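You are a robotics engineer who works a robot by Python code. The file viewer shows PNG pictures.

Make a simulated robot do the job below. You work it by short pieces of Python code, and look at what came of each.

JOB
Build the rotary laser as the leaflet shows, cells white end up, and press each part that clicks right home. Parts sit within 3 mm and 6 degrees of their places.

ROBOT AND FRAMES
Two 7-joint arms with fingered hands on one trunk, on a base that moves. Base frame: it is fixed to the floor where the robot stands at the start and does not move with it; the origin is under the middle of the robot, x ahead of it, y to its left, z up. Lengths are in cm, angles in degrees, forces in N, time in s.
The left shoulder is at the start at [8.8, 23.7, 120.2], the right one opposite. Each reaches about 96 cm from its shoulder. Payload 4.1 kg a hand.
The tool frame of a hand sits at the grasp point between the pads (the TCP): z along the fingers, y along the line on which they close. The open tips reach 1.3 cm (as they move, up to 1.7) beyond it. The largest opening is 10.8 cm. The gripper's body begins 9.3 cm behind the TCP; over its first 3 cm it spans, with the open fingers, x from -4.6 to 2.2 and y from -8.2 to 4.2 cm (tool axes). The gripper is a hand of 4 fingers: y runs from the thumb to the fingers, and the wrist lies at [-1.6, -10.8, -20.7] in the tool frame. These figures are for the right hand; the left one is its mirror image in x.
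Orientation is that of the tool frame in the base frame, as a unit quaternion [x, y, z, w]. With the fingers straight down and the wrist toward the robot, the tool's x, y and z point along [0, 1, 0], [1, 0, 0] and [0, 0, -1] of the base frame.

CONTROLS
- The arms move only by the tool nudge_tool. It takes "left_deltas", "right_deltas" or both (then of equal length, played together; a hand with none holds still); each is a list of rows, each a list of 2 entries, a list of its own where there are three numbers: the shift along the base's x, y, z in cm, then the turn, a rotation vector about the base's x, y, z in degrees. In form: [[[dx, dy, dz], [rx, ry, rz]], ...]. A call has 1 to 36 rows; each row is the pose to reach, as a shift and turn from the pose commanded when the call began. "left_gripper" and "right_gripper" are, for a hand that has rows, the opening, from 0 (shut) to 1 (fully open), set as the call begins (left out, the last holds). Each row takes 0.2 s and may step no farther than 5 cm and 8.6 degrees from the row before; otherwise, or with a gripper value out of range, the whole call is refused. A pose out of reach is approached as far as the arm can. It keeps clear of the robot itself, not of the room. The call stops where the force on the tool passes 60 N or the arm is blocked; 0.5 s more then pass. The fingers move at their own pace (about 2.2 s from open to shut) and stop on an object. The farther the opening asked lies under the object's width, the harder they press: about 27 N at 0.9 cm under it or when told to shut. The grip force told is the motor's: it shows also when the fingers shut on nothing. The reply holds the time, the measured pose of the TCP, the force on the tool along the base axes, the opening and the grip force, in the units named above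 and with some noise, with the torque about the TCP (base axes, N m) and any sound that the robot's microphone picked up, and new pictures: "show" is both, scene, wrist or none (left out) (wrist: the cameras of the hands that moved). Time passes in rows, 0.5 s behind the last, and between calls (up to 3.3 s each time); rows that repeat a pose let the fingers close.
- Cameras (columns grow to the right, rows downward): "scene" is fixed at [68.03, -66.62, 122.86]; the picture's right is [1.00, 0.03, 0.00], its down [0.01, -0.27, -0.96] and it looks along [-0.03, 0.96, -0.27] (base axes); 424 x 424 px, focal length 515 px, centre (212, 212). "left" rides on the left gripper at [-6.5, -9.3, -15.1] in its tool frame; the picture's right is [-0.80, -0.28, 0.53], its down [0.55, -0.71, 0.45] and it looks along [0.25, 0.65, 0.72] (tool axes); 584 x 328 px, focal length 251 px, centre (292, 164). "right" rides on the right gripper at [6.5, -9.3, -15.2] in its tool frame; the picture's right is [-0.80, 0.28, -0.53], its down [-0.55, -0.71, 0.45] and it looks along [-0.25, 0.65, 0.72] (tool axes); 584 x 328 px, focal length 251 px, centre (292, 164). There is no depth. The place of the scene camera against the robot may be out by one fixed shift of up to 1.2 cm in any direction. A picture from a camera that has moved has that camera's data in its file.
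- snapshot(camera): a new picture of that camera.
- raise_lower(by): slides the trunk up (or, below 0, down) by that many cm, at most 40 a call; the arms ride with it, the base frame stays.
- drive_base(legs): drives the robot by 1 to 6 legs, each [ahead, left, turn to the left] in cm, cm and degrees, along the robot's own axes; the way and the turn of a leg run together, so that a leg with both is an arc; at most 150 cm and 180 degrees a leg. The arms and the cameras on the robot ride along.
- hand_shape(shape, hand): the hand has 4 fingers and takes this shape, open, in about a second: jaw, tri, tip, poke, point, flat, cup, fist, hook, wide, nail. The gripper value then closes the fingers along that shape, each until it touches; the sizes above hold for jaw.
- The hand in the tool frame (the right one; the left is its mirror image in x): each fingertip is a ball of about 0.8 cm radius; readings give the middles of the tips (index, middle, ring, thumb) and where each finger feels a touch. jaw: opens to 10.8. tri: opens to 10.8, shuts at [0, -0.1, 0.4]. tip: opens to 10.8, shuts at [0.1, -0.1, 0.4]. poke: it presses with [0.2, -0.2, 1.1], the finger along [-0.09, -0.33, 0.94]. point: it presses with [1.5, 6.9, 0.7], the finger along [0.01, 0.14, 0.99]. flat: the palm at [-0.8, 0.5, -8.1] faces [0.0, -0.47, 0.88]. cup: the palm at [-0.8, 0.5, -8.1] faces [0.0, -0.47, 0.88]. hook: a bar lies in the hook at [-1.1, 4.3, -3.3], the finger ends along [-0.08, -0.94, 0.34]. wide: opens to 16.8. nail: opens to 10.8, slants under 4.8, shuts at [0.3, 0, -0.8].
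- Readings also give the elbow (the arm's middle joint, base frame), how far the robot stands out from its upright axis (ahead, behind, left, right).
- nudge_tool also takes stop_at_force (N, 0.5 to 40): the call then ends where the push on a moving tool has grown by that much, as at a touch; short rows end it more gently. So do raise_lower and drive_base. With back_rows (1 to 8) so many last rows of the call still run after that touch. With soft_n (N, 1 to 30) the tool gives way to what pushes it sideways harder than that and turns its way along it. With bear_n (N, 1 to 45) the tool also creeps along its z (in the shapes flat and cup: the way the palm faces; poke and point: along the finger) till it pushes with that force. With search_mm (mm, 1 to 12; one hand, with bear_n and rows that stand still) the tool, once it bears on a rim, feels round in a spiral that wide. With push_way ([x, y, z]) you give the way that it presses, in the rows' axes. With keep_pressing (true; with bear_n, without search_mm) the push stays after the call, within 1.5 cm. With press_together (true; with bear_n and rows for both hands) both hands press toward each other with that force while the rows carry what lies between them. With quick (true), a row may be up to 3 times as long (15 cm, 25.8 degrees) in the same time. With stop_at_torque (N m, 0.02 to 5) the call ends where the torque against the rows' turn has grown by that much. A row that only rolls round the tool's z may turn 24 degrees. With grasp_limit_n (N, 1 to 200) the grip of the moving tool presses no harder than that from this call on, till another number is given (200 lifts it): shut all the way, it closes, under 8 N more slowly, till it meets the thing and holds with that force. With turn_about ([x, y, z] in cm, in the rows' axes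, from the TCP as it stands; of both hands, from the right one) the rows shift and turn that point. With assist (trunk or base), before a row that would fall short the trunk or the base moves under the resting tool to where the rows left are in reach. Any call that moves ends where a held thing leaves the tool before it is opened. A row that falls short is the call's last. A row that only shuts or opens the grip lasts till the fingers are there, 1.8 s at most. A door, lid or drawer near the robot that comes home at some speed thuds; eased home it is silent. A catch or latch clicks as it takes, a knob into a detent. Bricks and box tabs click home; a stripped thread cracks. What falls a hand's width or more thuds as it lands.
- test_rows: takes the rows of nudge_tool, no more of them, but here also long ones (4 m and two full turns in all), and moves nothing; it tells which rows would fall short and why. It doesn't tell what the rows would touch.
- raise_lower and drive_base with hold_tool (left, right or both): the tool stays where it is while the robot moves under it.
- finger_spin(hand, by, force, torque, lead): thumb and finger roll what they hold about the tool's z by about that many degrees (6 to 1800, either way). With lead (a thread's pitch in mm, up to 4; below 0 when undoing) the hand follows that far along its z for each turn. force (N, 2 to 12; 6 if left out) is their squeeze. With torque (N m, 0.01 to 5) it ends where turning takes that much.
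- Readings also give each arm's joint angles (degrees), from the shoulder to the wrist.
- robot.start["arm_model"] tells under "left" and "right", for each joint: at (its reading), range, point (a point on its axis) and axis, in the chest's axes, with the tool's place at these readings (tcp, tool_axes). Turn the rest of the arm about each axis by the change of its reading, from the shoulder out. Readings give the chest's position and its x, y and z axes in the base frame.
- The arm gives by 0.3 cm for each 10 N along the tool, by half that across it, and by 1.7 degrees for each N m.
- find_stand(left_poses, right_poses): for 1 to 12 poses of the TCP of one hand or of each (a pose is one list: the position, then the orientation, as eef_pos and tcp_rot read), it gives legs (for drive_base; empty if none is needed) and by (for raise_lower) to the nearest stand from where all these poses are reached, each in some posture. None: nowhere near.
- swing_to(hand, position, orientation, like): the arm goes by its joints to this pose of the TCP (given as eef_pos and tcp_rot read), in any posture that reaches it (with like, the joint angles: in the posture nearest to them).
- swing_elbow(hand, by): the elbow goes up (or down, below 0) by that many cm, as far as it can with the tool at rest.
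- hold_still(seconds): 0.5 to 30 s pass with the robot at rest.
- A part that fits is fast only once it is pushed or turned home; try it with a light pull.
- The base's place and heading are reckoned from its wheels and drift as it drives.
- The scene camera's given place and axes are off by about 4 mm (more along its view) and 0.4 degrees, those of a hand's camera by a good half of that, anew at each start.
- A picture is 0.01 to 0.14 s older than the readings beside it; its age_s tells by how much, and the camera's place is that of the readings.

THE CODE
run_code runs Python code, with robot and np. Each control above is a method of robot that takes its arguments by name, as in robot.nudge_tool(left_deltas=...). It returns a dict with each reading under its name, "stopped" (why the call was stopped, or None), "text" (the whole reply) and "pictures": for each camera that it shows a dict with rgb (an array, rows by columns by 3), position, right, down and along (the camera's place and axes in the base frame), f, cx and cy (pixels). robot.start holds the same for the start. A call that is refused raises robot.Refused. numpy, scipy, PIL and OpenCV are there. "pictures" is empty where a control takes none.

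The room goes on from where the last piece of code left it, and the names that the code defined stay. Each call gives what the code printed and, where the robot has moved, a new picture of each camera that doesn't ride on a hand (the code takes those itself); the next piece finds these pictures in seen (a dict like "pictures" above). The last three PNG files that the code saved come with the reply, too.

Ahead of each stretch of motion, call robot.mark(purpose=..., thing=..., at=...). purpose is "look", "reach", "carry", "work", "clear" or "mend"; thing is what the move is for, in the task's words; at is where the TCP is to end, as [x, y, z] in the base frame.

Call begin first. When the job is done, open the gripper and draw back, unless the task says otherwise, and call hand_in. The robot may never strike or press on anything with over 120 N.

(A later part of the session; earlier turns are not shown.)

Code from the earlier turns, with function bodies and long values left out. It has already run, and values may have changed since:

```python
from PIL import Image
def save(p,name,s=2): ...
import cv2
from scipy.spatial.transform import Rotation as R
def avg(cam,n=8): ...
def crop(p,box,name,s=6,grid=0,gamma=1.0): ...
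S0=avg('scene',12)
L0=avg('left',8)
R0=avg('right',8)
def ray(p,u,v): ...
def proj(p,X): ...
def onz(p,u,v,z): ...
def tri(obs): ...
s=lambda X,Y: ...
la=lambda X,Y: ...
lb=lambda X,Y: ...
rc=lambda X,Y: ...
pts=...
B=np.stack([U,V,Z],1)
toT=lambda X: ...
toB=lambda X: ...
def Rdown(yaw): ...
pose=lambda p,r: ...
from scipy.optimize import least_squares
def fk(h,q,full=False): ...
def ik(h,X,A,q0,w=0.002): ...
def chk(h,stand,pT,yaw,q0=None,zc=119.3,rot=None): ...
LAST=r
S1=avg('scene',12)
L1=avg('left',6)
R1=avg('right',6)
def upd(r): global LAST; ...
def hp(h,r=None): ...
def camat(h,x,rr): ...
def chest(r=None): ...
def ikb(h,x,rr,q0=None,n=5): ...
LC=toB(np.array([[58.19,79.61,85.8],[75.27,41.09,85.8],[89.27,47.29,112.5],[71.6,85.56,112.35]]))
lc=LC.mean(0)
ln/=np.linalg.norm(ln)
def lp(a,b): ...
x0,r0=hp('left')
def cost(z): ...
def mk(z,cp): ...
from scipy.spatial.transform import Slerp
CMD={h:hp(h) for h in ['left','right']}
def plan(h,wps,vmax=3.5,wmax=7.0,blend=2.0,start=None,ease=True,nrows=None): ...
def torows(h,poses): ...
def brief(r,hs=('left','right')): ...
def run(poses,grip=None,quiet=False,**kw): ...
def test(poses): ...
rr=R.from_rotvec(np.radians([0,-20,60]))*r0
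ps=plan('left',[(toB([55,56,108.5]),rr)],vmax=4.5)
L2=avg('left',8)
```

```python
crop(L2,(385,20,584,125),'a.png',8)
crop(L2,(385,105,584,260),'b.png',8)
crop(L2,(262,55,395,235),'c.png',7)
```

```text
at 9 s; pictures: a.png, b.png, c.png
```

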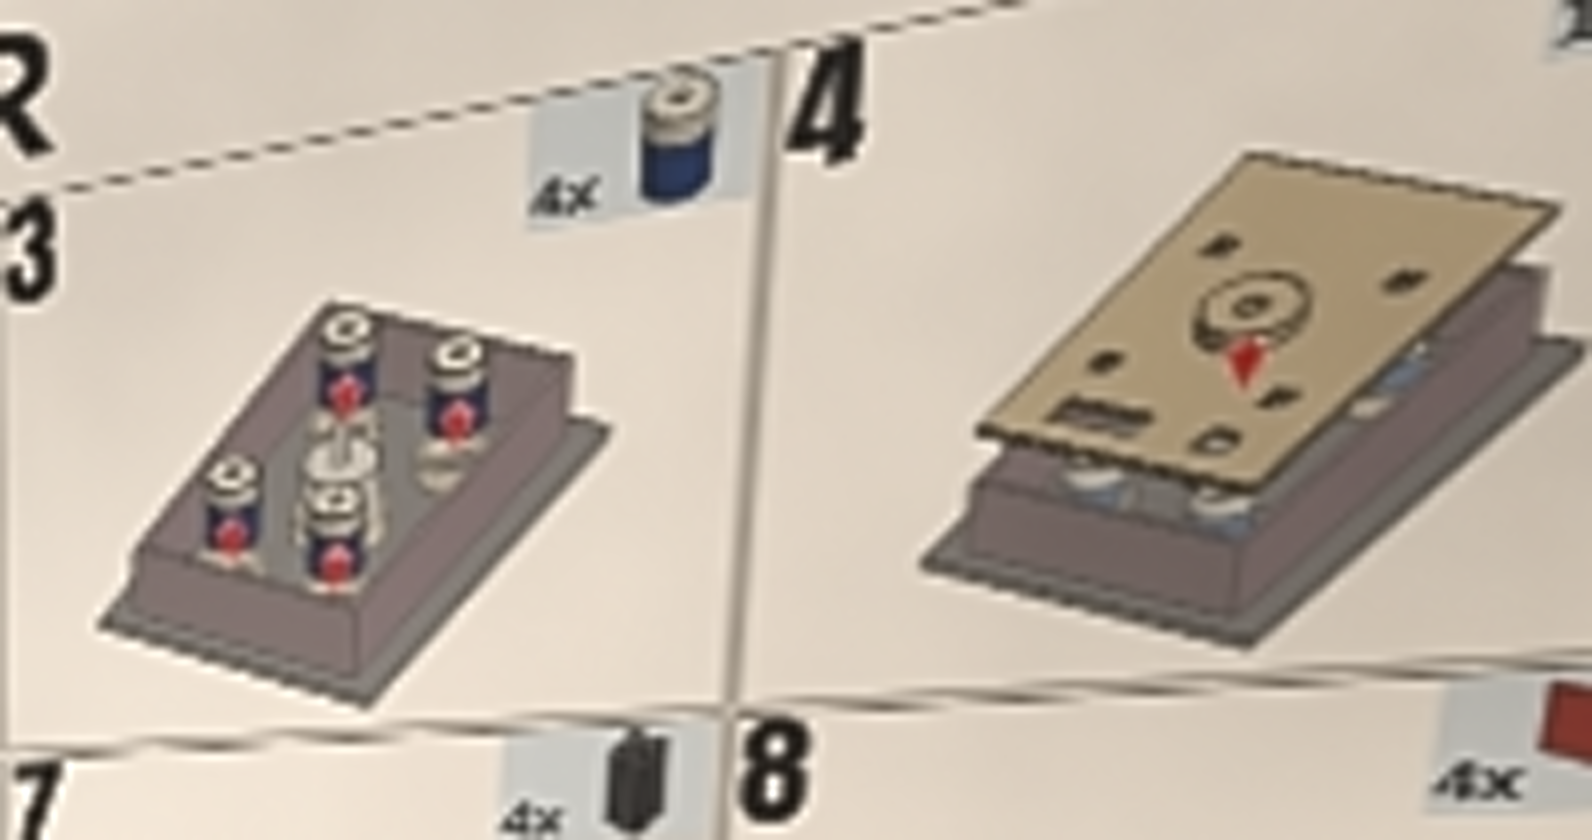

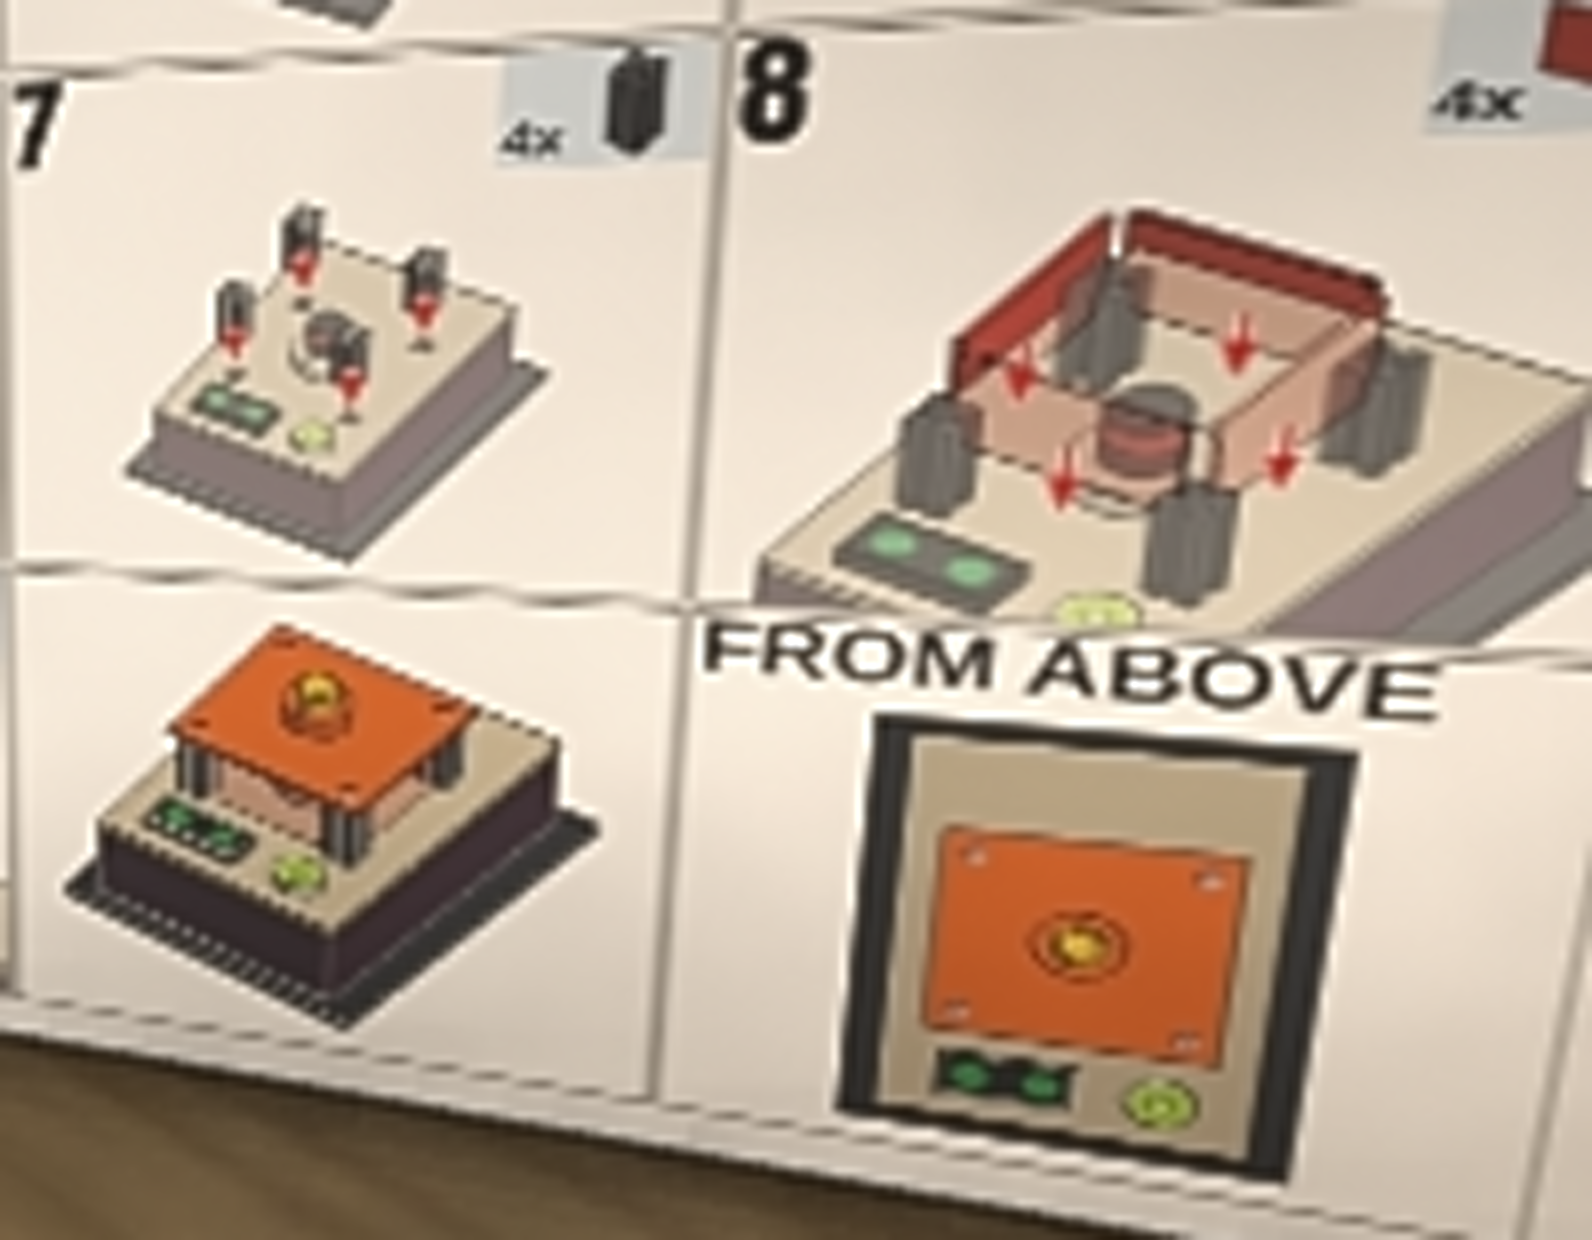

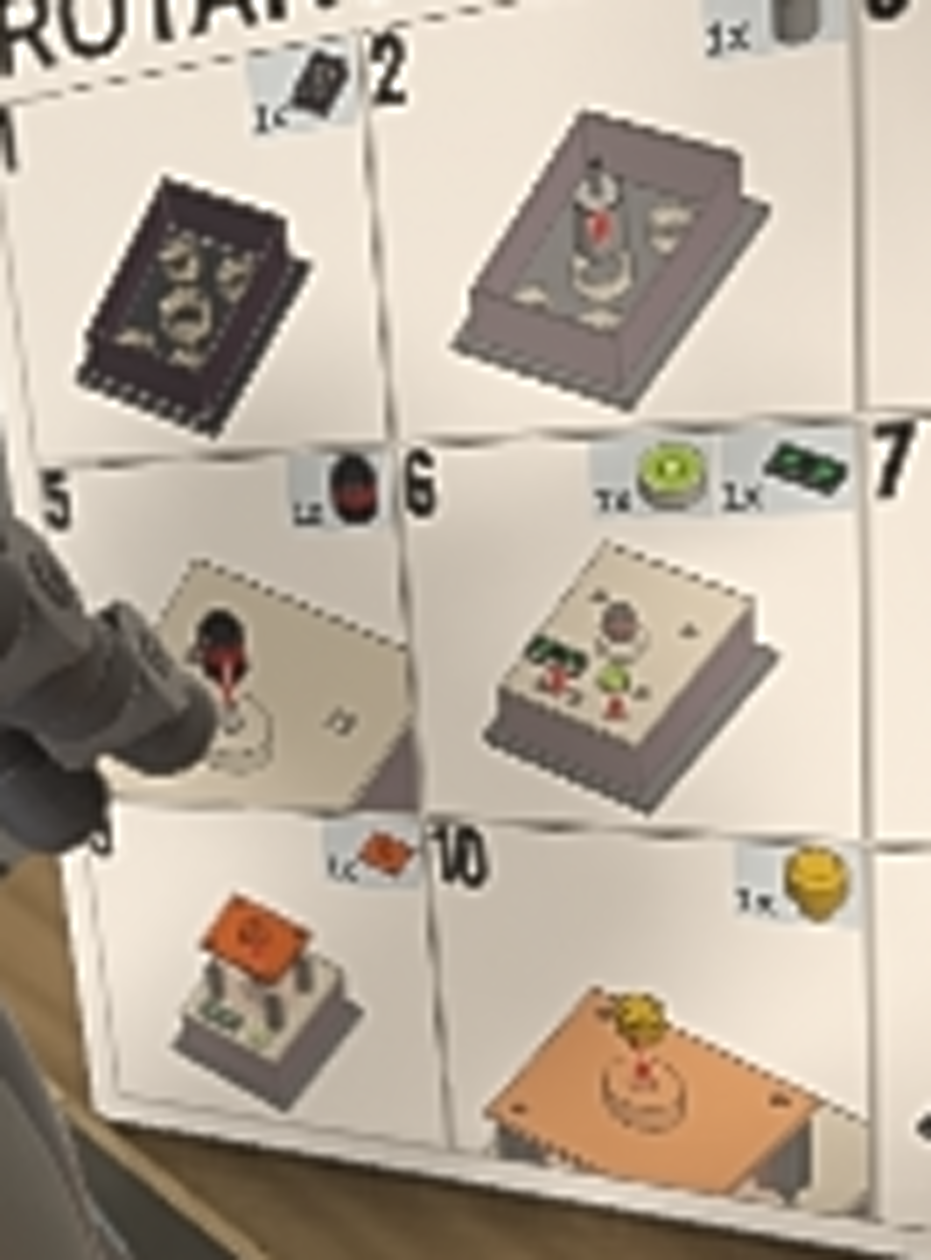

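```python
def Rt(yaw,pitch=0,roll=0):
    """tool down, tool y at table yaw; pitch about tool x, roll about tool y"""
    return Rdown(24+yaw)*R.from_rotvec(np.radians([pitch,0,0]))*R.from_rotvec(np.radians([0,roll,0]))
W=lambda u,v,z:toB([u,v,z])
robot.mark(purpose="reach",thing="the motor",at=W(74.8,-31,92).tolist())
r=robot.hand_shape(shape='tri',hand='right');upd(r);print(r['right_fingertips'])
pl=plan('left',[(W(59,37,105),Rt(5))],vmax=4.5)
pr=plan('right',[(W(66,-31,108),Rt(0))],vmax=3)
test({'left':pl,'right':pr})
run({'left':pl,'right':pr},grip={'right':0.6})
L3=avg('left',6);R3=avg('right',6)
crop(L3,(0,0,584,328),'a.png',2);crop(R3,(0,0,584,328),'b.png',2)
print(LAST['right_fingertips'])
```

```text
[[1.06, 6.12, 0.35], [-0.99, 6.2, 0.48], [-2.66, -0.81, -5.49], [-0.75, -6.07, 0.19]]
11 rows: every row is in reach
left fingertips at the last pose, as now bent (base frame): [[44.5, 59.8, 104.7], [43.7, 61.5, 104.7], [42.8, 63.1, 105.1], [33.1, 55.3, 104.9]]
right fingertips at the last pose, as now bent (base frame): [[78.0, 1.8, 107.6], [78.9, 0.0, 107.6], [73.2, -4.4, 113.5], [67.5, -4.7, 107.8]]
t=12.7 left T[ 58.86  37.04 105.18] yaw 4.9 z[-0.  0. -1.] F[0.12 0.27 0.9 ] tq[-0.06  0.05  0.  ] gap 10.75 gf 0.0 q[-23, 73, 7, 138, 42, -64, 48]
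t=12.7 right T[ 66.01 -31.03 107.68] yaw 0.1 z[-0.  0. -1.] F[ 0.2  -0.53  0.2 ] tq[ 0.04  0.   -0.01] gap 6.53 gf 0.0 q[52, 67, -49, 129, -131, 82, -110]
  > left joints allow a turn about the tool's z of: [230.0, -100.0]
  > right joints allow a turn about the tool's z of: [300.0, -40.0]
[[0.92, 3.96, 0.43], [-1.01, 4.06, 0.4], [-2.75, -0.78, -5.95], [-0.43, -3.99, 0.27]]
at 13 s; pictures: scene, a.png, b.png
```

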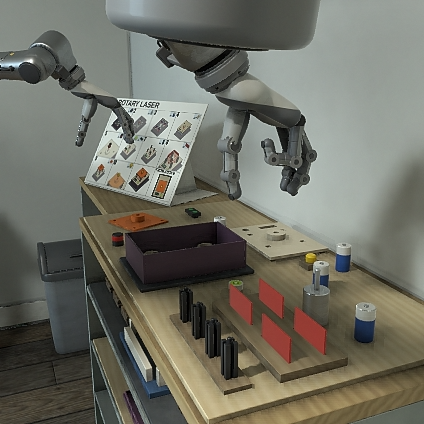

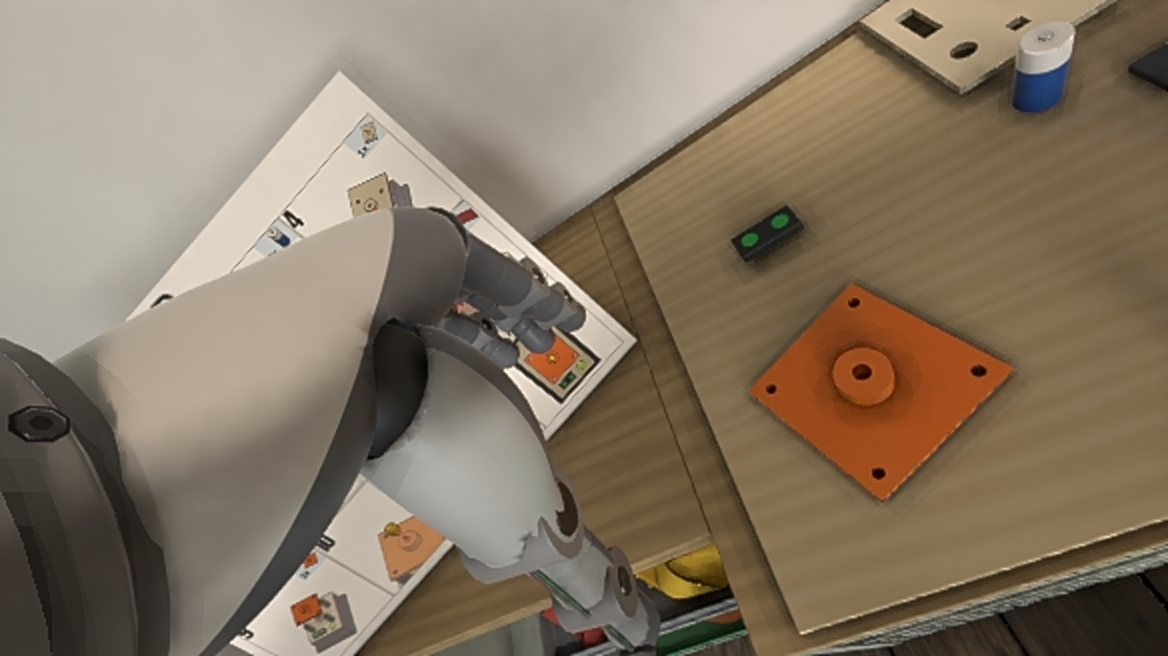

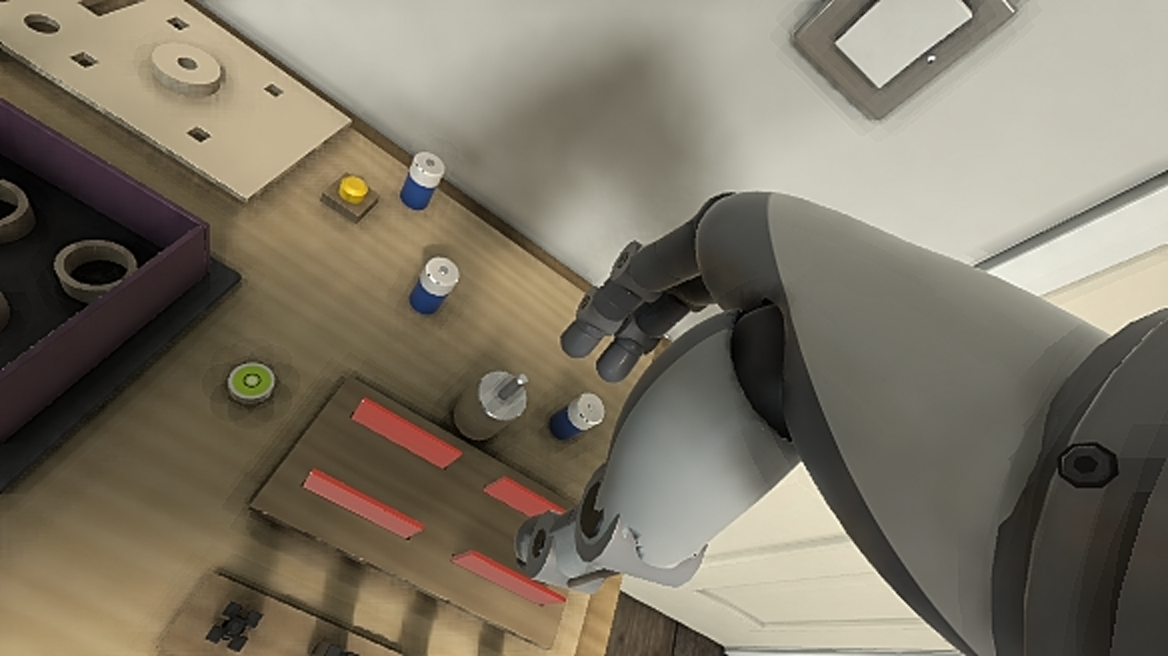

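```python
robot.mark(purpose="reach",thing="the left cell",at=W(75.9,7.6,91).tolist())
r=robot.hand_shape(shape='tri',hand='left');upd(r)
pl=plan('left',[(W(61,12,102),Rt(0))],vmax=4.5)
run({'left':pl},grip={'left':0.42})
L4=avg('left',8)
crop(L4,(0,0,584,328),'a.png',2);crop(L4,(280,0,584,328),'b.png',4)
print(LAST['left_fingertips'])
```

```text
t=17.4 left T[ 60.96  11.92 102.11] yaw 0.3 z[-0.01 -0.   -1.  ] F[ 0.15 -0.4  -0.9 ] tq[-0.03  0.    0.01] gap 4.42 gf 0.1 q[7, 13, -19, 143, 0, -110, 25]
  > left joints allow a turn about the tool's z of: [280.0, -40.0]
[[-0.88, 3.03, 0.36], [0.89, 2.99, 0.44], [2.69, -0.78, -6.05], [0.33, -3.15, 0.32]]
at 17 s; pictures: scene, a.png, b.png
```

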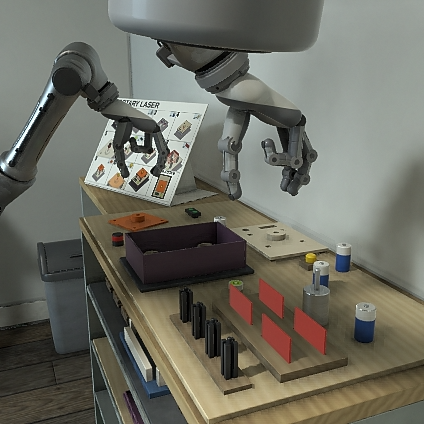

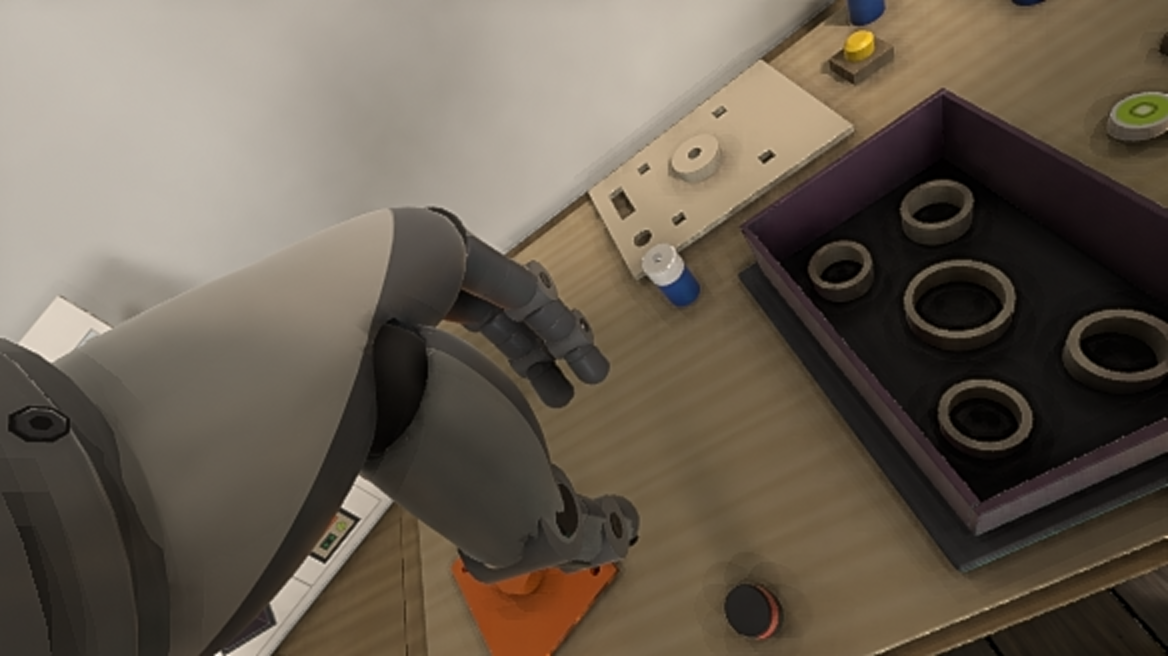

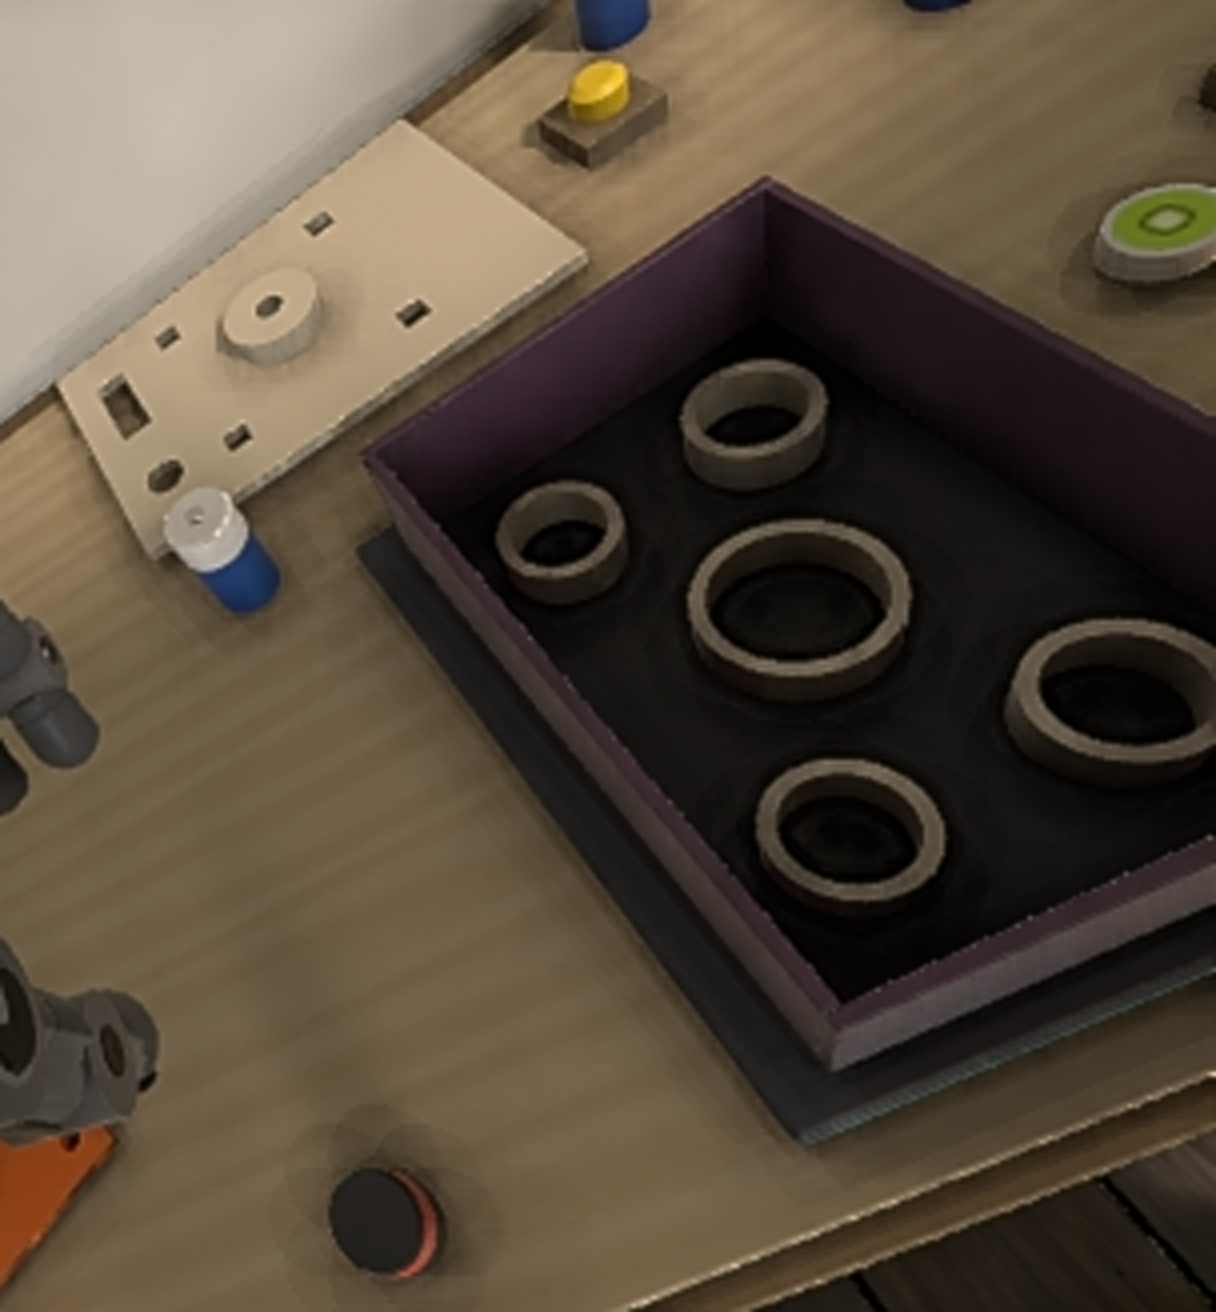

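```python
PIC={'S0':S1,'L0':L0,'R0':R0,'L1':L1,'R1':R1,'L3':L3,'R3':R3,'L4':L4}
name_of=lambda p:[k for k,v in dict(S0=S0,L0=L0,R0=R0).items() if v is p][0]
OBS=[]
for k,o in pts.items():
    if k in ('prack c','mat far right','mat near right','cap','p1','p2','p3','p4'):continue
    for p,u,v in o: OBS.append((k,name_of(p),u,v))
def add(pic,sc,x0,y0,d):
    for k,(X,Y) in d.items(): OBS.append((k,pic,x0+X/sc,y0+Y/sc))
add('L4',4,280,0,{'box far right top':(768,177),'box far left top':(360,456),'box near left top':(833,1040),'deck c1':(587,252),'deck c2':(402,119),'deck c3':(56,383),'deck c4':(152,552),'deck hole':(269,305),'level':(1165,220),'cellD top':(197,516)})
add('L1',2,0,0,{'deck c1':(1060,386),'deck c2':(942,287),'deck c3':(774,384),'deck c4':(848,492),'deck hole':(896,381),'cellC top':(1052,230),'cellD top':(897,506),'box far left top':(988,506),'kb1':(698,603),'kb2':(720,591)})
add('R1',2,0,0,{'deck c1':(270,329),'deck c2':(340,256),'deck c3':(186,159),'deck c4':(80,230),'deck hole':(226,236),'cellC top':(396,292),'cellB top':(404,376),'cellA top':(508,468),'cellD top':(68,241),'level':(275,464),'box far right top':(248,368),'box far left top':(104,291),'box near right top':(66,586)})
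add('L3',2,0,0,{'deck c3':(861,24),'deck c4':(961,90),'cellD top':(1046,36),'kb1':(750,240),'kb2':(780,221),'roofhole':(862,372)})
add('R3',2,0,0,{'deck c1':(246,198),'deck c2':(352,122),'deck hole':(187,63),'cellC top':(429,162),'cellB top':(443,270),'cellA top':(588,408),'level':(252,380),'box far right top':(209,223),'shaft top':(523,380)})
add('S0',5,100,195,{'cellD top':(600,113),'kb1':(457,71),'kb2':(474,84),'roofhole':(190,98),'box near left top':(128,191)})
PRE={'L0','R0'}
def corr(p,c,pre=None,ex=None):
    """c: shift in cam axes (cm), rot in cam axes (deg)"""
    M=np.stack([p['right'],p['down'],p['along']],1);M=R.from_matrix(M).as_matrix()
    c=np.array(c,float)+(0 if ex is None else ex)
    pos=p['position']+M@c[:3];M=M@R.from_rotvec(np.radians(c[3:])).as_matrix()
    if pre is not None:
        Q=R.from_rotvec([0,0,np.radians(pre[2])]).as_matrix();o=np.array([70,15,0.])
        pos=Q@(pos-o)+o+[pre[0],pre[1],0];M=Q@M
    q=dict(p);q.update(position=pos,right=M[:,0],down=M[:,1],along=M[:,2]);return q
names=sorted({o[0] for o in OBS})
X0=np.array([tri([(PIC[p],u,v) for k,p,u,v in OBS if k==n])[0] for n in names])
def cams(z):
    c={'S':z[0:6],'L':z[6:12],'R':z[12:18]}
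    return {k:corr(p,c[k[0]],z[18:21] if k in PRE else None) for k,p in PIC.items()}
def f(z):
    C=cams(z);X=z[21:].reshape(-1,3)
    res=[(proj(C[p],X[names.index(k)])-[u,v])/0.5 for k,p,u,v in OBS]
    return np.r_[np.ravel(res),z[:3]/1.0,z[3:6]/.6,z[6:9]/.15,z[9:12]/.2,z[12:15]/.15,z[15:18]/.2,z[18:21]/1]
sol=least_squares(f,np.r_[np.zeros(21),X0.ravel()],loss='soft_l1')
ZC=sol.x[:21];print(ZC.reshape(-1,3));print('rms',np.sqrt(np.mean((sol.fun[:2*len(OBS)]*.5)**2)))
T={n:toT(x) for n,x in zip(names,sol.x[21:].reshape(-1,3))}
for n in names:print(n,T[n])
for o,e in zip(OBS,sol.fun[:2*len(OBS)].reshape(-1,2)*.5):
    if np.abs(e).max()>0.9:print(o,e)
```

```text
[[ 0.31  0.3  -0.5 ]
 [ 0.03  0.24 -0.18]
 [-0.06 -0.1   0.04]
 [-0.01 -0.17 -0.14]
 [-0.05  0.1  -0.05]
 [ 0.24  0.09  0.14]
 [-0.09 -0.3  -0.17]]
rms 0.5941178016350147
board corner [ 52.67 -45.72  86.11]
box far left top [74.02  2.07 92.25]
box far right top [ 73.93 -10.88  92.6 ]
box near left top [54.88  2.16 92.24]
box near right top [ 55.11 -11.21  92.6 ]
cellA top [ 78.47 -38.42  91.56]
cellB top [ 81.71 -23.03  91.51]
cellC top [ 90.57 -16.9   91.63]
cellD top [76.7   7.44 91.48]
deck c1 [80.08 -8.88 87.75]
deck c2 [93.14 -8.85 87.76]
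deck c3 [93.19 10.18 87.53]
deck c4 [80.17 10.08 87.44]
deck hole [86.56  0.63 89.13]
kb1 [77.44 27.7  88.  ]
kb2 [77.5  25.13 88.06]
level [ 68.84 -17.64  88.07]
rack c [ 62.79 -22.14  87.59]
roofhole [63.62 26.45 88.43]
shaft top [ 75.13 -31.53  94.79]
w1a [ 65.05 -23.81  90.93]
w1b [ 65.12 -30.91  91.  ]
w2a [ 70.04 -23.84  91.07]
w2b [ 70.13 -30.93  91.03]
w3a [ 65.1  -34.2   90.93]
w3b [ 65.11 -41.37  91.05]
w4a [ 70.11 -34.24  90.98]
w4b [ 70.13 -41.37  91.04]
('shaft top', 'L0', 450.6, 52.4) [0.45 0.95]
('box near right top', 'L0', 543.6, 266.0) [ 0.14 -2.98]
('deck c2', 'L1', 471.0, 143.5) [-0.24 -1.05]
('box far left top', 'L1', 494.0, 253.0) [ 1.   -0.64]
('deck c1', 'R1', 135.0, 164.5) [-1.02  1.51]
('deck c4', 'R1', 40.0, 115.0) [ 0.69 -1.23]
('cellA top', 'R1', 254.0, 234.0) [ 1.02 -0.27]
('box near right top', 'R1', 33.0, 293.0) [-4.54 -3.16]
('deck c1', 'R3', 123.0, 99.0) [0.1 1.6]
('deck hole', 'R3', 93.5, 31.5) [-0.27  0.91]
('cellA top', 'R3', 294.0, 204.0) [ 2.07 -0.12]
('level', 'R3', 126.0, 190.0) [0.07 0.97]
('box far right top', 'R3', 104.5, 111.5) [-0.82  1.55]
('box near left top', 'S0', 125.6, 233.2) [-0.93  0.09]
at 17 s; pictures: none, as the robot has not moved
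```

```python
from scipy.ndimage import map_coordinates,gaussian_filter
def rot2(a):
    a=np.radians(a);return np.array([[np.cos(a),-np.sin(a),0],[np.sin(a),np.cos(a),0],[0,0,1]])
def circ(c,r,n=48,a0=0,a1=360):
    a=np.radians(np.linspace(a0,a1,n,endpoint=(a1-a0)%360!=0))
    return np.array(c,float)+r*np.stack([np.cos(a),np.sin(a),0*a],1),np.stack([-np.sin(a),np.cos(a),0*a],1)
def seg(p,q,n=20,m=0.06):
    p=np.array(p,float);q=np.array(q,float);t=np.linspace(m,1-m,n)[:,None]
    return p+(q-p)*t,np.tile((q-p)/np.linalg.norm(q-p),(n,1))
def cat(*L): return np.vstack([l[0] for l in L]),np.vstack([l[1] for l in L])
def rect(c,a,b,yaw,n=20,sides=(0,1,2,3),m=0.06):
    Q=rot2(yaw);k=[np.array(c,float)+Q@[sx*a/2,sy*b/2,0] for sx,sy in [(1,-1),(1,1),(-1,1),(-1,-1)]]
    return cat(*[seg(k[i],k[(i+1)%4],n,m) for i in sides])  # 0:+u 1:+v 2:-u 3:-v
def facing(c,cam):
    d=toT(cam['position'])-np.array(c);return np.degrees(np.arctan2(d[1],d[0])),np.hypot(d[0],d[1])
def silh(c,r,z0,z1,cam,n=10,sides=(1,-1)):
    a,D=facing([c[0],c[1],0],cam);h=np.degrees(np.arccos(min(r/D,0.999)));L=[]
    for s_ in sides:
        t=np.radians(a+s_*h);p=np.array([c[0]+r*np.cos(t),c[1]+r*np.sin(t)])
        L.append(seg([*p,z0],[*p,z1],n) if s_>0 else seg([*p,z1],[*p,z0],n))
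    return cat(*L)
def frontarc(c,r,cam,n=16,half=70):
    a,D=facing(c,cam);return circ(c,r,n,a-half,a+half)
def backarc(c,r,cam,n=16,half=90):
    a,D=facing(c,cam);return circ(c,r,n,a+180-half,a+180+half)
def gimg(p):
    if '_g' not in p: p['_g']=gaussian_filter(np.sqrt(np.clip(np.asarray(p['rgb'],float),0,255)*255),(0.5,0.5,0))
    return p['_g']
def findedges(p,cam,X,Tn,pol,rad,thr=2.5,wt=None):
    uv=proj(cam,toB(X));t=proj(cam,toB(X+Tn*0.01))-uv;t/=np.linalg.norm(t,axis=1,keepdims=True)+1e-12
    n=np.stack([-t[:,1],t[:,0]],1)   # outward for ccw curves seen from above
    S=np.arange(-rad-0.5,rad+0.51,0.125);g=gimg(p);H,Wd=g.shape[:2]
    pr=0
    for o in (-0.8,0,0.8):
        xy=uv[:,None,:]+S[None,:,None]*n[:,None,:]+o*t[:,None,:]-0.5
        pr=pr+np.stack([map_coordinates(g[...,k],[xy[...,1],xy[...,0]],order=3,mode='nearest',prefilter=False) for k in range(3)],-1)/3
    d=pr[:,8:]-pr[:,:-8];Sc=S[4:-4]
    if wt is not None: e=-(d@np.array(wt,float))
    elif pol: e=-pol*d.mean(-1)
    else: e=np.linalg.norm(d,axis=-1)/np.sqrt(3)
    pk=np.zeros_like(e,bool);pk[:,1:-1]=(e[:,1:-1]>=e[:,:-2])&(e[:,1:-1]>=e[:,2:])
    sc=np.where(pk,e*np.exp(-0.5*(Sc/(rad*0.8))**2),-1);i=sc.argmax(1);a=np.arange(len(X))
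    ok=(sc[a,i]>0)&(e[a,i]>thr)&(uv[:,0]>2)&(uv[:,0]<Wd-2)&(uv[:,1]>2)&(uv[:,1]<H-2)&((toB(X)-cam['position'])@cam['along']>0)
    return uv+Sc[i][:,None]*n,n,ok
CAL={'S':ZC[0:6].copy(),'L':ZC[6:12].copy(),'R':ZC[12:18].copy(),'pre':ZC[18:21].copy()}
EX={}
def getcam(k,P=None):
    P=P or {}
    return corr(PIC[k],P.get('cal'+k[0],CAL[k[0]]),P.get('pre',CAL['pre']) if k in PRE else None,P.get('ex'+k,EX.get(k)))
def efit(P0,sig,model,pics,rads=(3,2,1.5,1.2),extra=None,verbose=True):
    """model(P,k,cam)->list of (name,(X,T),pol[,wt]); sig: prior sigma per free param"""
    P={k:np.array(v,float) for k,v in P0.items()};keys=list(sig);
    sg=np.concatenate([np.broadcast_to(np.array(sig[k],float),np.atleast_1d(P[k]).shape) for k in keys])
    z0=np.concatenate([np.atleast_1d(P[k]) for k in keys]);pri=np.concatenate([np.atleast_1d(P0.get('_'+k,P[k])) for k in keys]).astype(float)
    def un(z):
        Q=dict(P);i=0
        for k in keys:
            n=np.size(P[k]);Q[k]=z[i:i+n].reshape(np.shape(P[k]));i+=n
        return Q
    z=z0.copy()
    for rad in rads:
        Q=un(z);M={}
        for k in pics:
            cam=getcam(k,Q);L=model(Q,k,cam)
            E=[findedges(PIC[k],cam,*l[1],l[2],rad,wt=l[3] if len(l)>3 else None) for l in L]
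            M[k]=[np.concatenate([e[j] for e in E]) for j in range(3)]+[sum([[l[0]]*len(l[1][0]) for l in L],[])]
        def rs(z):
            Q=un(z);out=[]
            for k in pics:
                cam=getcam(k,Q);X=np.vstack([l[1][0] for l in model(Q,k,cam)]);e,n,ok,_=M[k]
                out.append(((proj(cam,toB(X))-e)*n).sum(1)[ok])
            return np.concatenate(out)
        for it in range(3):
            r0_=rs(z);w=1/np.sqrt(1+(r0_/max(0.3,rad*0.25))**2)**1.5/0.6
            F=lambda z:np.r_[rs(z)*w,(z-pri)/sg,extra(un(z)) if extra else []]
            f0=F(z)
            J=np.stack([(F(z+np.eye(len(z))[i]*1e-3)-f0)/1e-3 for i in range(len(z))],1)
            z=z-np.linalg.lstsq(J,f0,rcond=None)[0]
    Q=un(z);sd=un(np.sqrt(np.diag(np.linalg.inv(J.T@J))));r_=rs(z)
    if verbose:
        print('edges',len(r_),'median |res| px',np.median(np.abs(r_)).round(2))
        for k in keys: print('  ',k,np.round(Q[k],2),'+-',np.round(sd[k],2))
    Q['_M']=M
    return Q
def overlay(Q,model,k,box=None,s=None,name=None,gamma=0.7,pad=12,edges=False,size=900):
    cam=getcam(k,Q);X=np.vstack([l[1][0] for l in model(Q,k,cam)]);uv=proj(cam,toB(X));H,Wd=PIC[k]['rgb'].shape[:2]
    if box is None:
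        lo=np.clip(uv.min(0)-pad,0,[Wd-2,H-2]).astype(int);hi=np.clip(uv.max(0)+pad,2,[Wd,H]).astype(int);box=(*lo,*hi)
    x0,y0,x1,y1=box;s=s or max(1,min(14,int(size/max(x1-x0,y1-y0))))
    a=255*(np.clip(np.asarray(PIC[k]['rgb'],np.float32)[y0:y1,x0:x1],0,255)/255)**gamma
    a=np.clip(cv2.resize(a,None,fx=s,fy=s,interpolation=cv2.INTER_CUBIC),0,255).astype('uint8').copy()
    for u,v in uv: cv2.circle(a,(int((u-x0)*s*16-8),int((v-y0)*s*16-8)),20,(0,255,255),-1,cv2.LINE_AA,4) if abs(u)<3000 and abs(v)<3000 else None
    cv2.putText(a,f'{k} {x0},{y0} x{s}',(4,14),0,0.5,(255,255,0),1)
    if name: Image.fromarray(a).save(name)
    return a
def montage(ims,name,cols=3):
    rows=[]
    for i in range(0,len(ims),cols):
        r=ims[i:i+cols];h=max(a.shape[0] for a in r)
        rows.append(np.hstack([np.pad(a,((0,h-a.shape[0]),(0,4),(0,0))) for a in r]))
    w=max(a.shape[1] for a in rows)
    Image.fromarray(np.vstack([np.pad(a,((0,4),(0,w-a.shape[1]),(0,0))) for a in rows])).save(name)
C=lambda k:getcam(k)
for nm,a_,b_,c_ in [('FR',(755,400),(665,382),(109,363)),('FL',(561,527),(540,550),None),('C',(799,596),(779,597),(86,431)),('NR',(1127,686),(1078,653),(64,511)),('NL',(851,829),(924,868),None)]:
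    o=[(C('L4'),280+a_[0]/4,a_[1]/4),(C('L0'),260+b_[0]/5,140+b_[1]/5)]
    if c_ and nm!='FR':o.append((C('R1'),c_[0]/2,c_[1]/2))
    X,e=tri(o);print(nm,toT(X),e)
```

```text
FR [69.75 -7.43 89.61] [array([0.4, 0.1]), array([-0.3, -0. ])]
FL [69.85 -1.49 89.17] [array([0.1, 0. ]), array([-0.1,  0. ])]
C [64.37 -4.44 89.22] [array([-0.6, -0.5]), array([-0.1,  0.3]), array([-0. ,  0.5])]
NR [58.98 -7.51 89.08] [array([-0.6, -0.3]), array([0.1, 0.1]), array([-0.1,  0.2])]
NL [58.94 -1.52 88.8 ] [array([-0.5, -0.2]), array([0.4, 0.1])]
at 17 s; pictures: none, as the robot has not moved
```

```python
P0=dict(box=[64.4,-4.45,0.0],bdim=[19.1,13.1,92.45,0.4],ring=[5.45,3.0,0.0,0.0],rr=[1.38,1.75,2.1,2.5,89.1],
 deck=[86.62,0.62,0.0],ddim=[19.0,13.0,87.6,1.7,89.1,0.5],
 cA=[78.47,-38.42],cB=[81.71,-23.03],cC=[90.57,-16.9],cD=[76.7,7.44],cell=[1.3,91.45],zt=86.45,
 mot=[75.13,-31.53],mdim=[1.95,91.7,0.4,94.8],lev=[68.84,-17.64],ldim=[1.3,88.0],
 calS=CAL['S'],calL=CAL['L'],calR=CAL['R'],pre=CAL['pre'],_calS=np.zeros(6),_calL=np.zeros(6),_calR=np.zeros(6))
for k in PIC:
    if k!='S0':P0['ex'+k]=np.zeros(6)
def ringc(P):
    b=P['box'];Q=rot2(b[2]);du,dv,ou,ov=P['ring'];o=np.array([b[0],b[1],P['rr'][4]])
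    return {'C':o+Q@[ou,ov,0],'FR':o+Q@[du+ou,-dv+ov,0],'FL':o+Q@[du+ou,dv+ov,0],'NR':o+Q@[-du+ou,-dv+ov,0],'NL':o+Q@[-du+ou,dv+ov,0]}
VIS={'S0':dict(rim=(0,1,2,3),deck=(0,3),cells='ABCD',mot=1,hub=1),
'L0':dict(rim=(0,1,2,3),rings=['C','FR','FL','NR','NL'],deck=(1,),cells='ABC',mot=1,hub=1,lev=1),
'R0':dict(rim=(3,),cells='AB',mot=1,lev=1),
'L1':dict(rim=(0,1),rings=['FL'],deck=(0,1,2,3),cells='CD',hub=1),
'R1':dict(rim=(0,1,2,3),rings=['C','FR','FL','NR'],deck=(0,1,2,3),cells='ABCD',mot=1,hub=1,lev=1),
'L3':dict(deck=(1,),cells='D'),
'R3':dict(rim=(0,3),rings=['FR'],deck=(0,1,2,3),cells='ABC',mot=1,hub=1,lev=1),
'L4':dict(rim=(0,1,2,3),rings=['C','FR','FL','NR','NL'],deck=(0,1,2,3),cells='D',hub=1,lev=1)}
def farsides(c,yaw,a,b,cam):
    d=rot2(-yaw)@(toT(cam['position'])-c);return [i for i,t in enumerate([d[0]<a/2,d[1]<b/2,d[0]>-a/2,d[1]>-b/2]) if t]
def m0(P,k,cam):
    v=VIS[k];L=[];b=P['box'];bd=P['bdim'];c=np.array([b[0],b[1],bd[2]])
    fs=farsides(np.array([64.4,-4.45,92]),0,19,13,C(k))
    sd=[i for i in v.get('rim',()) if i in fs]
    if sd:L.append(('rim',rect(c,bd[0],bd[1],b[2],20,sd),0))
    rc_=ringc(P)
    for n in v.get('rings',[]):
        ri,ro=P['rr'][2:4] if n=='C' else P['rr'][0:2]
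        L+=[('ri',circ(rc_[n],ri,24),-1),('ro',circ(rc_[n],ro,24),1)]
    d=P['deck'];dd=P['ddim']
    if 'deck' in v:
        fs=farsides(np.array([86.6,.6,88]),0,13,19,C(k))
        L.append(('deck',rect([d[0],d[1],dd[2]],dd[1],dd[0],d[2],16,fs),1))
    if 'hub' in v: L+=[('hubhole',circ([d[0],d[1],dd[4]],dd[5],10),-1),('hub',frontarc([d[0],d[1],dd[4]],dd[3],cam,10,60),1)]
    for n in v.get('cells',''):
        cc=P['c'+n];r_,zt=P['cell']
        L.append(('ctop',backarc([*cc,zt],r_,cam,10,80),0))
        if not(k=='S0' and n in 'BD'): L+=[('csil',silh(cc,r_,P['zt']+.3,P['zt']+3.2,cam,5),0),('cbot',frontarc([*cc,P['zt']],r_,cam,8,60),0)]
    if 'mot' in v:
        m=P['mot'];md=P['mdim'];L+=[('mtop',circ([*m,md[1]],md[0],24),0),('msil',silh(m,md[0],P['zt']+2.5,md[1],cam,5),0),('shaft',silh(m,md[2],md[1]+.5,md[3],cam,5),0)]
    if 'lev' in v: L.append(('lev',circ([*P['lev'],P['ldim'][1]],P['ldim'][0],16),-1,(0,0,-1)))
    return L
sig={k:1.0 for k in P0 if k[0]!='_'}
sig.update(calS=[1,1,1,.6,.6,.6],calL=[.15]*3+[.2]*3,calR=[.15]*3+[.2]*3)
for k in PIC:
    if k!='S0':sig['ex'+k]=[.05]*3+[.1]*3
import time;t0=time.time()
Q=efit(P0,sig,m0,list(PIC),rads=(2.5,2,1.5));print(time.time()-t0)
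montage([overlay(Q,m0,'L4',size=1000),overlay(Q,m0,'R1',size=1000)],'a.png',2)
montage([overlay(Q,m0,'R3',size=1000),overlay(Q,m0,'L0',size=1000)],'b.png',2)
overlay(Q,m0,'S0',name='c.png',size=1400)
```

```text
edges 2039 median |res| px 0.12
   box [64.39 -4.45  0.12] +- [0.12 0.11 0.13]
   bdim [19.09 13.01 92.51  0.4 ] +- [0.05 0.04 0.13 1.  ]
   ring [ 5.53  3.02  0.02 -0.01] +- [0.01 0.01 0.01 0.01]
   rr [ 1.32  1.73  1.92  2.33 88.98] +- [0.01 0.01 0.01 0.01 0.14]
   deck [86.5   0.64  0.14] +- [0.14 0.13 0.18]
   ddim [19.1  13.14 87.73  2.01 88.97  0.54] +- [0.05 0.09 0.15 0.03 0.14 0.02]
   cA [ 78.33 -38.46] +- [0.14 0.15]
   cB [ 81.58 -23.09] +- [0.13 0.13]
   cC [ 90.48 -17.02] +- [0.14 0.14]
   cD [76.61  7.42] +- [0.13 0.13]
   cell [ 1.25 91.41] +- [0.01 0.13]
   zt 86.65 +- 0.14
   mot [ 75.07 -31.53] +- [0.13 0.13]
   mdim [ 1.87 91.49  0.4  94.8 ] +- [0.01 0.14 0.02 1.  ]
   lev [ 68.71 -17.68] +- [0.12 0.12]
   ldim [ 1.5 88.1] +- [0.02 0.16]
   calS [ 0.32  0.04 -0.26 -0.1   0.25  0.34] +- [0.26 0.2  0.3  0.09 0.15 0.1 ]
   calL [ 0.   -0.04  0.02  0.05 -0.16 -0.08] +- [0.11 0.12 0.11 0.11 0.1  0.1 ]
   calR [-0.02  0.   -0.02  0.06 -0.02 -0.03] +- [0.12 0.11 0.11 0.1  0.11 0.1 ]
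   pre [-0.06 -0.33 -0.14] +- [0.09 0.09 0.11]
   exL0 [ 0.03  0.02  0.01 -0.06  0.05  0.04] +- [0.05 0.05 0.04 0.08 0.08 0.09]
   exR0 [ 0.   -0.02 -0.    0.05  0.02  0.04] +- [0.05 0.05 0.05 0.08 0.08 0.09]
   exL1 [-0.02 -0.01 -0.02  0.05  0.   -0.02] +- [0.05 0.05 0.05 0.07 0.07 0.07]
   exR1 [-0.01 -0.03  0.04  0.06  0.    0.01] +- [0.05 0.05 0.04 0.07 0.07 0.07]
   exL3 [-0.01 -0.01  0.    0.01 -0.04 -0.04] +- [0.05 0.05 0.05 0.09 0.08 0.09]
   exR3 [ 0.01  0.04 -0.04 -0.1  -0.02 -0.05] +- [0.04 0.04 0.04 0.07 0.07 0.07]
   exL4 [ 0.01 -0.01  0.    0.01 -0.05 -0.01] +- [0.04 0.04 0.04 0.07 0.07 0.08]
10.170956373214722
at 17 s; pictures: a.png, b.png, c.png
```

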